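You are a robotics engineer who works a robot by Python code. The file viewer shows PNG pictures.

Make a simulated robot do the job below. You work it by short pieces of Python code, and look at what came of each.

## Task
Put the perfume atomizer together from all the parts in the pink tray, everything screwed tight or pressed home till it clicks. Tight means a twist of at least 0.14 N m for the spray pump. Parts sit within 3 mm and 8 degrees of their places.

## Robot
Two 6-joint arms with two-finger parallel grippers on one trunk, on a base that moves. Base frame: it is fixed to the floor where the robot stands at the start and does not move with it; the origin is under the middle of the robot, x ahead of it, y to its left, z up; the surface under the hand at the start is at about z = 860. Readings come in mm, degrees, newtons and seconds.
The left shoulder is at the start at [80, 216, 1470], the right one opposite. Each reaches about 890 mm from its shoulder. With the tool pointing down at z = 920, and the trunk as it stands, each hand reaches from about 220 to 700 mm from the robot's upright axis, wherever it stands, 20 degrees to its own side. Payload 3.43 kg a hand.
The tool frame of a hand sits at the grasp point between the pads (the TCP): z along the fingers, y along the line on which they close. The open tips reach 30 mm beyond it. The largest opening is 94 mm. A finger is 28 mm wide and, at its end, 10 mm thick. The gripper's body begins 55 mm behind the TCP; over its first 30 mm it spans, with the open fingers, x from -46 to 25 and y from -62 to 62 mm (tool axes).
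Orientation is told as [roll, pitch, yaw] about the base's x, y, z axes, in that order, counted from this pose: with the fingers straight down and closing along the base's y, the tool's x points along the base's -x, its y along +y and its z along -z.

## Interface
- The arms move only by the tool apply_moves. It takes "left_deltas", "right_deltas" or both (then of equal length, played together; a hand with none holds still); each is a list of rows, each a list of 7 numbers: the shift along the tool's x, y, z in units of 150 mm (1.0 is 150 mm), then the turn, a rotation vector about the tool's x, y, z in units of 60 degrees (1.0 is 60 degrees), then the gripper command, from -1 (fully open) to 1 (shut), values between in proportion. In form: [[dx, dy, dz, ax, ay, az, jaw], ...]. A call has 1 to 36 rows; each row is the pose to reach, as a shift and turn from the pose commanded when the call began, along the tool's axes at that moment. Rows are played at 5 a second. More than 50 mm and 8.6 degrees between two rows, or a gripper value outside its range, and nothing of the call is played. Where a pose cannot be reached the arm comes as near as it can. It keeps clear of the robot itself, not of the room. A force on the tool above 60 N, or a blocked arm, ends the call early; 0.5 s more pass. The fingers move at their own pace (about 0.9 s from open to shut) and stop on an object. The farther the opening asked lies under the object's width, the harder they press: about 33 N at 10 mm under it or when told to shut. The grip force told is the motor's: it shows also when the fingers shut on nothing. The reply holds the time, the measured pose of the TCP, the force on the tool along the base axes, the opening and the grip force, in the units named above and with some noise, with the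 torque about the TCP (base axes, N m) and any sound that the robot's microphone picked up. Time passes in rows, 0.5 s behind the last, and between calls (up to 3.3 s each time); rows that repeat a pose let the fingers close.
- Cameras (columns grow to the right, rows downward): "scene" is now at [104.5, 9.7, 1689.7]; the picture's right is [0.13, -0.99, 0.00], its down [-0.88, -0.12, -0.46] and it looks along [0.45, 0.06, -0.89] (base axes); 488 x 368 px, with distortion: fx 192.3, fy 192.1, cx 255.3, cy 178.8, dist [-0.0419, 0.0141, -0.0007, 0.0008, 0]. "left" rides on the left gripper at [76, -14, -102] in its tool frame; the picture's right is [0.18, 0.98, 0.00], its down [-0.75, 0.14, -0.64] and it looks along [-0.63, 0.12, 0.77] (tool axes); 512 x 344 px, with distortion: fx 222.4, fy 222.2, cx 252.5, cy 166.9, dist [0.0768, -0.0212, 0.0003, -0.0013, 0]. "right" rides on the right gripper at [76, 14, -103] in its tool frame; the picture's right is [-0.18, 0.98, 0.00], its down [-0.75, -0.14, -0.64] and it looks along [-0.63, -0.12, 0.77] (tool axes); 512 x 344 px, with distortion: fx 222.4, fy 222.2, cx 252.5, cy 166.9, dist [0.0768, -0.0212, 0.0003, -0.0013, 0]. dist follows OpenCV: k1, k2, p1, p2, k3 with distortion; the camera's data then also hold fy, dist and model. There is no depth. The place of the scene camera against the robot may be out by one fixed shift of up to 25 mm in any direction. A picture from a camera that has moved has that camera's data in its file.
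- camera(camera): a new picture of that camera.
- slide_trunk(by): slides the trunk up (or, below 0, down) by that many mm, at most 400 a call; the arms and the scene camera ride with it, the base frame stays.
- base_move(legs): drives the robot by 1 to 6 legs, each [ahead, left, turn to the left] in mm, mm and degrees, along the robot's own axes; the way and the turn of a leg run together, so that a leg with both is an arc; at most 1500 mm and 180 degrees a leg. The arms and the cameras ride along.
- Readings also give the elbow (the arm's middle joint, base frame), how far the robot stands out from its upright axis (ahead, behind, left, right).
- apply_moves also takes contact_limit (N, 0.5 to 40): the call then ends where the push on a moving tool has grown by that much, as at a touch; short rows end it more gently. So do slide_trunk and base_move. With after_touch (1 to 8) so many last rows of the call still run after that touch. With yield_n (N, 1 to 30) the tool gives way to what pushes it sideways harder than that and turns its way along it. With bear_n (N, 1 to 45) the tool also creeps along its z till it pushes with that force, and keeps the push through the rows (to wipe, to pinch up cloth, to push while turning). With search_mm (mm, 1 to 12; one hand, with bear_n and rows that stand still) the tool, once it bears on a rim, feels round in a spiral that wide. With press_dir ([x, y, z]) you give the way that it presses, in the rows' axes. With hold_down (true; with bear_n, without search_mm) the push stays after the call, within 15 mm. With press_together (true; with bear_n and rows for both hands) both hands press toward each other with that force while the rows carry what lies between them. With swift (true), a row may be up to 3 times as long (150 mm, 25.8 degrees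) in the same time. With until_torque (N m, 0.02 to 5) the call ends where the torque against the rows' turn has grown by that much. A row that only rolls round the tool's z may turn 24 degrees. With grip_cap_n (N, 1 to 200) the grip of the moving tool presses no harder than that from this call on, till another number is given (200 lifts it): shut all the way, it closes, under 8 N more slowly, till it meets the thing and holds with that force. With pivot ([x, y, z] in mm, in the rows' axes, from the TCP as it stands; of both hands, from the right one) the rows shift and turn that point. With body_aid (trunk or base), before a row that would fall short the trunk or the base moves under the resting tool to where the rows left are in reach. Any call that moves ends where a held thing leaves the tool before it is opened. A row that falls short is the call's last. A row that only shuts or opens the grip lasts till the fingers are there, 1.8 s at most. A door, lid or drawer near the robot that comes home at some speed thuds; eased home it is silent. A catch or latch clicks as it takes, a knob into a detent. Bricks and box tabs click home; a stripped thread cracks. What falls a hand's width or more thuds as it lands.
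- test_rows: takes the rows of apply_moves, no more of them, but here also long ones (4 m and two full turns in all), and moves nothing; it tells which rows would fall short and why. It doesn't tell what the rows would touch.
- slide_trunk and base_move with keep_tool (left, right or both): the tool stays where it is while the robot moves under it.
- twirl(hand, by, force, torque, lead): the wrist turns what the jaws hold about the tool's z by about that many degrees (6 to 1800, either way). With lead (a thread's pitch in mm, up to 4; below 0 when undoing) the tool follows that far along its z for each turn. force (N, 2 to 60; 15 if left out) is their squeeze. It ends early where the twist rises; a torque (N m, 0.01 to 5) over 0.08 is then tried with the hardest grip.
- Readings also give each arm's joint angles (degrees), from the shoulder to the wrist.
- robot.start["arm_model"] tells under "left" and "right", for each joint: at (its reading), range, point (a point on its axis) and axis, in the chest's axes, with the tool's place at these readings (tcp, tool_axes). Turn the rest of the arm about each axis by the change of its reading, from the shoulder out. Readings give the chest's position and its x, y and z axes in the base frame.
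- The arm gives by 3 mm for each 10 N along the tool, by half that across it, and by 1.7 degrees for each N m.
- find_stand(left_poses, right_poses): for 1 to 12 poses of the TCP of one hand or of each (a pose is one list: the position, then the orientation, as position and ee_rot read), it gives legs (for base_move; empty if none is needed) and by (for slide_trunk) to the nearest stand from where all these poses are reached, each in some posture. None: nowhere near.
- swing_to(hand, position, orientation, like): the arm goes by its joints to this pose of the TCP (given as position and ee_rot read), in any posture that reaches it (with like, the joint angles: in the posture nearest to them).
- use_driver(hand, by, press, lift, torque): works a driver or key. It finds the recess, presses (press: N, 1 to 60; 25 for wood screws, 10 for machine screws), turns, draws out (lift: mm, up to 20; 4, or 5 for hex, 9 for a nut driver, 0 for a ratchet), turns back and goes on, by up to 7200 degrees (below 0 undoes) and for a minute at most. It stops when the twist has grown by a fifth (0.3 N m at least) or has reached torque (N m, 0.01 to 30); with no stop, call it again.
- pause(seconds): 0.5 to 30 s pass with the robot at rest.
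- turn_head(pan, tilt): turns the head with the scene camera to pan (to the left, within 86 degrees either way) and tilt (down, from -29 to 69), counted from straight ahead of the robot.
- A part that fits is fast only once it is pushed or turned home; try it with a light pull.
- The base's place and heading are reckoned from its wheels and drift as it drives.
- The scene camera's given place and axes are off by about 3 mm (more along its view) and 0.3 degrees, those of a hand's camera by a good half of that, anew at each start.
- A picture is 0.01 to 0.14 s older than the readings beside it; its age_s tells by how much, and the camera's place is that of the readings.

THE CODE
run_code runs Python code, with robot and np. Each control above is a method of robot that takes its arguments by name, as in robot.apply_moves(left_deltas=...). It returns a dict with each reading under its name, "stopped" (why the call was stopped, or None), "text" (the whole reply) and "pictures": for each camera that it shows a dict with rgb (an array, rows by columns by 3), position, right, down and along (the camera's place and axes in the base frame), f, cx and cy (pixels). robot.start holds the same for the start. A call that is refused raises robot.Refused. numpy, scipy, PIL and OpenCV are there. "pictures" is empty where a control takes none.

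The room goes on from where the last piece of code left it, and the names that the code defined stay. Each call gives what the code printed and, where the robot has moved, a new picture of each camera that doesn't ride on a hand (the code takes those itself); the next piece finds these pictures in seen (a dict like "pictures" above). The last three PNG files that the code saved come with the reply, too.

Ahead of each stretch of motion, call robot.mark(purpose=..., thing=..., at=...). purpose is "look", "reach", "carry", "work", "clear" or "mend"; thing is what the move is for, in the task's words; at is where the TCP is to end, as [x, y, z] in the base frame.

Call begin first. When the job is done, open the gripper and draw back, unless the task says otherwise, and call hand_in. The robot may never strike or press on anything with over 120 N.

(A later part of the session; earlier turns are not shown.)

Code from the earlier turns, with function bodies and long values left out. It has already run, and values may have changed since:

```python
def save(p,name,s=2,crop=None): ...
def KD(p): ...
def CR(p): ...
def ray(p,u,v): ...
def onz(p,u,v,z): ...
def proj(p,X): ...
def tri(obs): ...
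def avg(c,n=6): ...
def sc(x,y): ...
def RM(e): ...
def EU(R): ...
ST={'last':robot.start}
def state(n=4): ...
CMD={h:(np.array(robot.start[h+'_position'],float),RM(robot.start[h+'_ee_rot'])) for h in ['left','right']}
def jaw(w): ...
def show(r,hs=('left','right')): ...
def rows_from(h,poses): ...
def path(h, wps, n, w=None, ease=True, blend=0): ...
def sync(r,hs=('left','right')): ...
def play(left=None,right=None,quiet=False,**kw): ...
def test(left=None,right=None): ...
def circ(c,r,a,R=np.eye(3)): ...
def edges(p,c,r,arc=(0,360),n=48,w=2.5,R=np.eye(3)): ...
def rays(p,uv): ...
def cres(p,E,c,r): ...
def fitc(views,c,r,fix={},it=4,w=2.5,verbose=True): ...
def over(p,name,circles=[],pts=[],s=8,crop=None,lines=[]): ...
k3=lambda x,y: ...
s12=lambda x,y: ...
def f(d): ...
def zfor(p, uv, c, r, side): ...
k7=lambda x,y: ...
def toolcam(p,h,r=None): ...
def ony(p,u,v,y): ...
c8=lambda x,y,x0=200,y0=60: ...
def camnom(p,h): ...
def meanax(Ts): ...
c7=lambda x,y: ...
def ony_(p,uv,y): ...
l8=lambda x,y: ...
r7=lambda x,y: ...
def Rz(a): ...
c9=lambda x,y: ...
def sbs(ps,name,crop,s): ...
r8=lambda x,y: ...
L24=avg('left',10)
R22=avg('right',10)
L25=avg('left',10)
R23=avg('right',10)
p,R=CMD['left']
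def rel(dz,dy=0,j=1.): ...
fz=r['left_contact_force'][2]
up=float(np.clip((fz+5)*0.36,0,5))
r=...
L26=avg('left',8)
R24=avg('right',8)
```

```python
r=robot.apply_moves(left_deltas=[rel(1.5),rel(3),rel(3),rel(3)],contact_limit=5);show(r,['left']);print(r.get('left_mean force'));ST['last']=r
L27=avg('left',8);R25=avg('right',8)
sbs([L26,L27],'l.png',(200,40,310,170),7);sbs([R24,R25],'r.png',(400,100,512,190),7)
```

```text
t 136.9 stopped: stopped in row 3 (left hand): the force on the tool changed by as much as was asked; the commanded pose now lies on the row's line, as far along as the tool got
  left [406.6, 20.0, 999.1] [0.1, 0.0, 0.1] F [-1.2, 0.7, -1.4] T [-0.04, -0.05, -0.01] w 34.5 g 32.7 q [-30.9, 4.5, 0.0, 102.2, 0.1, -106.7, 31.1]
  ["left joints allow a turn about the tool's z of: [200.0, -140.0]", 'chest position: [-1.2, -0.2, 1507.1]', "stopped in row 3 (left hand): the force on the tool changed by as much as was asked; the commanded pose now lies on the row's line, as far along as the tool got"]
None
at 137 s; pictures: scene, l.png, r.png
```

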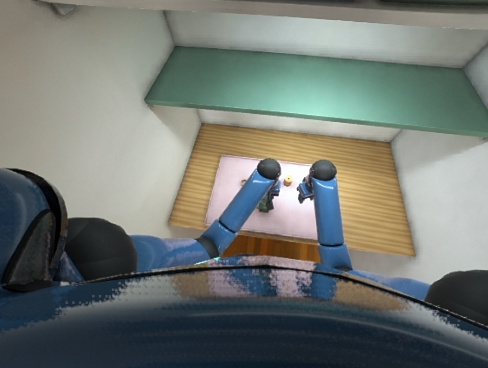

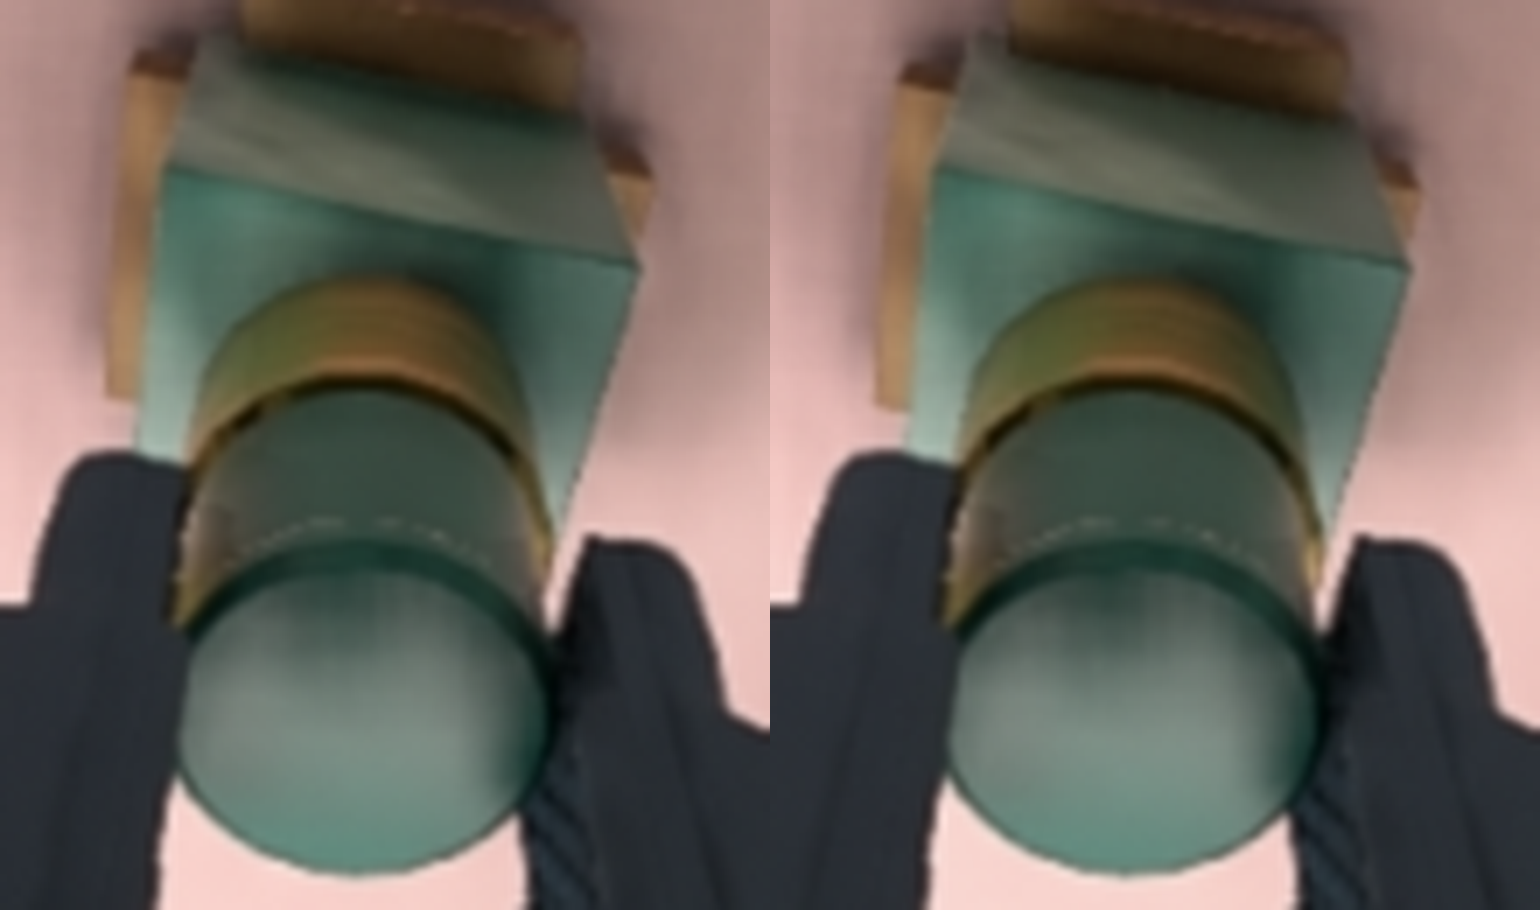

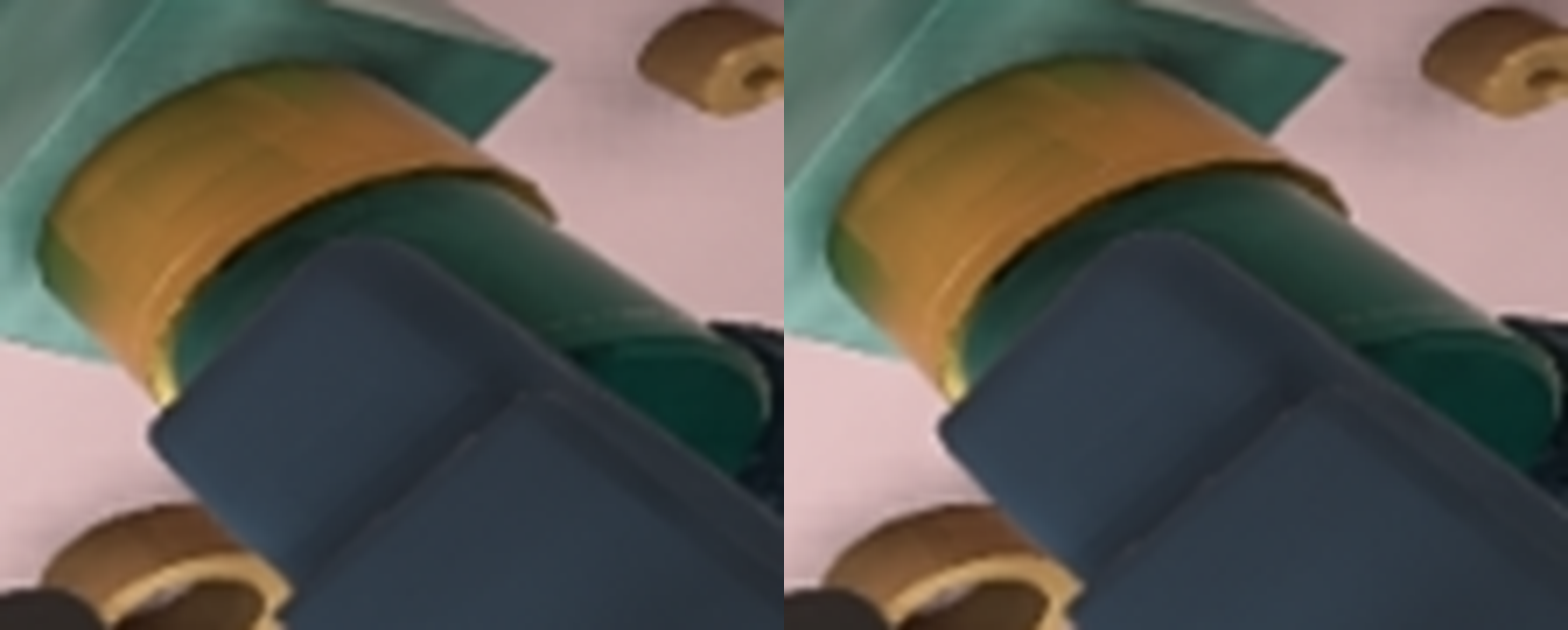

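```python
sync(r,['left']);p,R=CMD['left']
robot.mark(purpose='clear',thing='cap',at=[415,190,1025])
r=play([(p,R,jaw(60))])
pl=path('left',[(p[0],p[1],1036),((415,190,1025),(0,0,-15))],12,blend=12)
print(np.array([a for a,b,c in pl]).round().astype(int).tolist());test(pl)
r=play(pl)
L28=avg('left',10);R26=avg('right',10);S9=avg('scene',10)
save(L28,'l.png',2);save(R26,'r.png',7,(350,50,512,220));save(S9,'s.png',8,(195,140,335,250))
```

```text
t 137.9 stopped: None
  left [406.3, 19.8, 999.2] [0.1, 0.0, 0.1] F [0.1, 0.4, -1.0] T [0.01, 0.0, 0.02] w 59.6 g 0.2 q [-30.9, 4.5, 0.0, 102.3, 0.1, -106.8, 31.1]
  ["left joints allow a turn about the tool's z of: [200.0, -140.0]", 'chest position: [-1.0, -0.3, 1507.1]']
[[407, 20, 1010], [407, 20, 1024], [407, 26, 1034], [408, 44, 1034], [409, 65, 1033], [410, 87, 1032], [411, 108, 1030], [412, 129, 1029], [413, 148, 1028], [414, 165, 1027], [414, 179, 1026], [415, 190, 1025]]
every row is in reach
t 140.8 stopped: None
  left [413.4, 190.7, 1025.8] [-0.1, -0.1, -15.0] F [0.5, -0.2, -0.1] T [-0.01, 0.02, 0.02] w 59.6 g 0.1 q [-4.2, -1.6, 0.0, 114.0, 0.2, -112.3, -10.7]
  ["left joints allow a turn about the tool's z of: [160.0, -180.0]", 'chest position: [-1.0, -0.1, 1507.1]']
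at 141 s; pictures: scene, l.png, r.png, s.png
```

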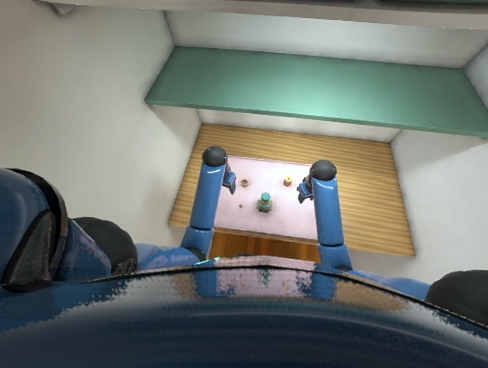

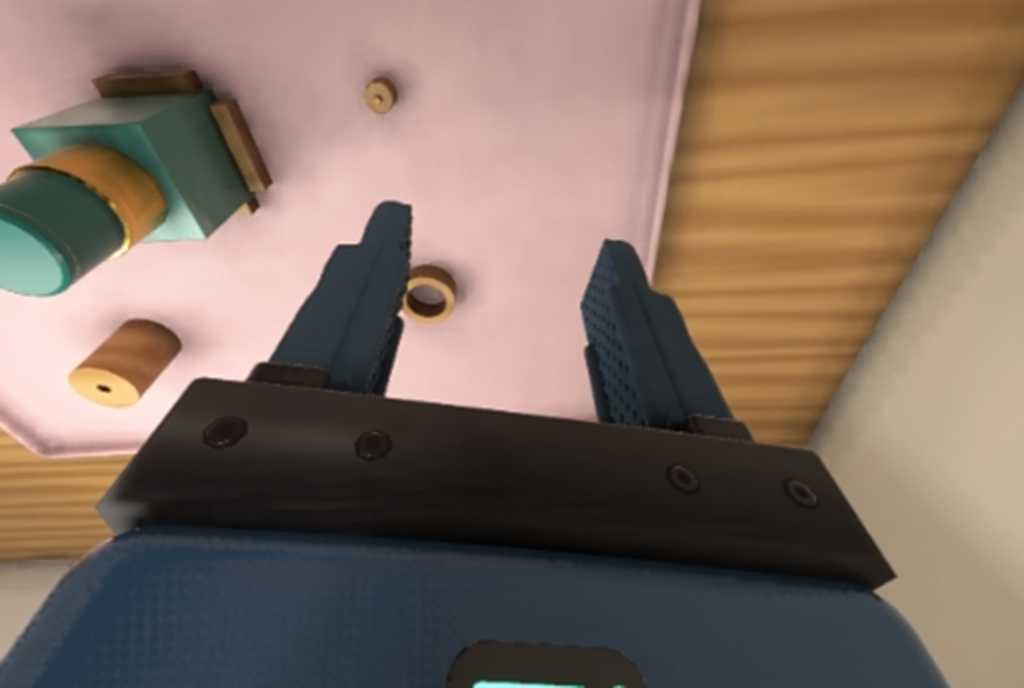

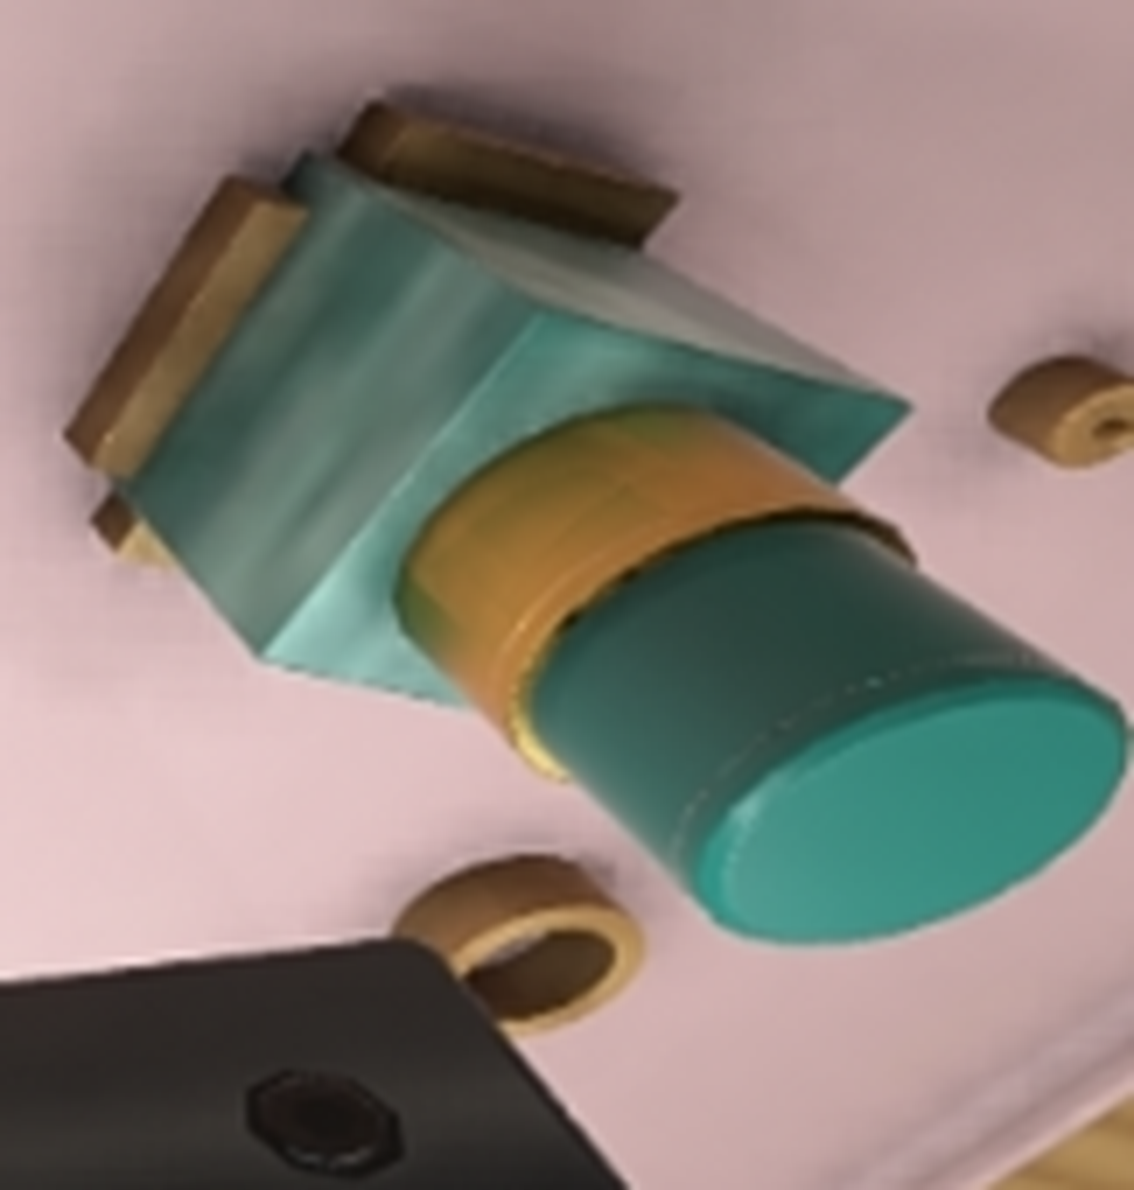

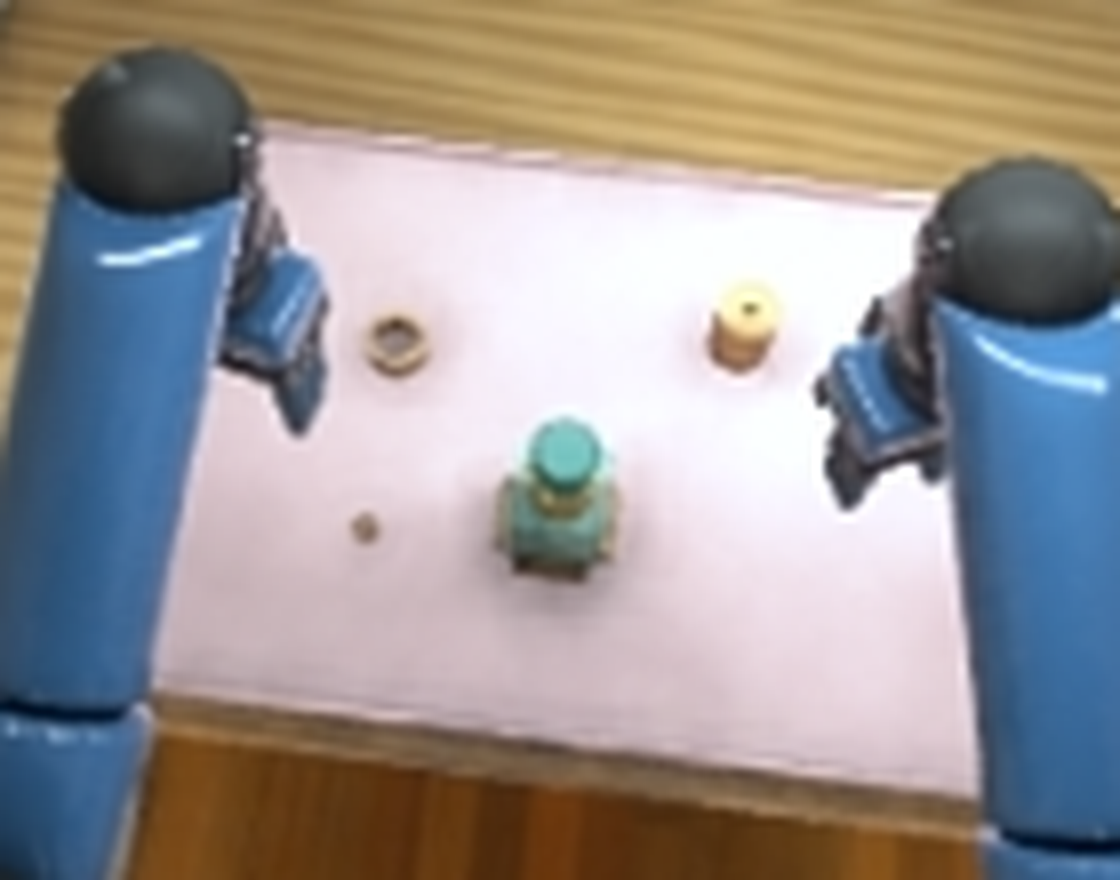

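Request:
hand_in()

```text
Handed in.
```

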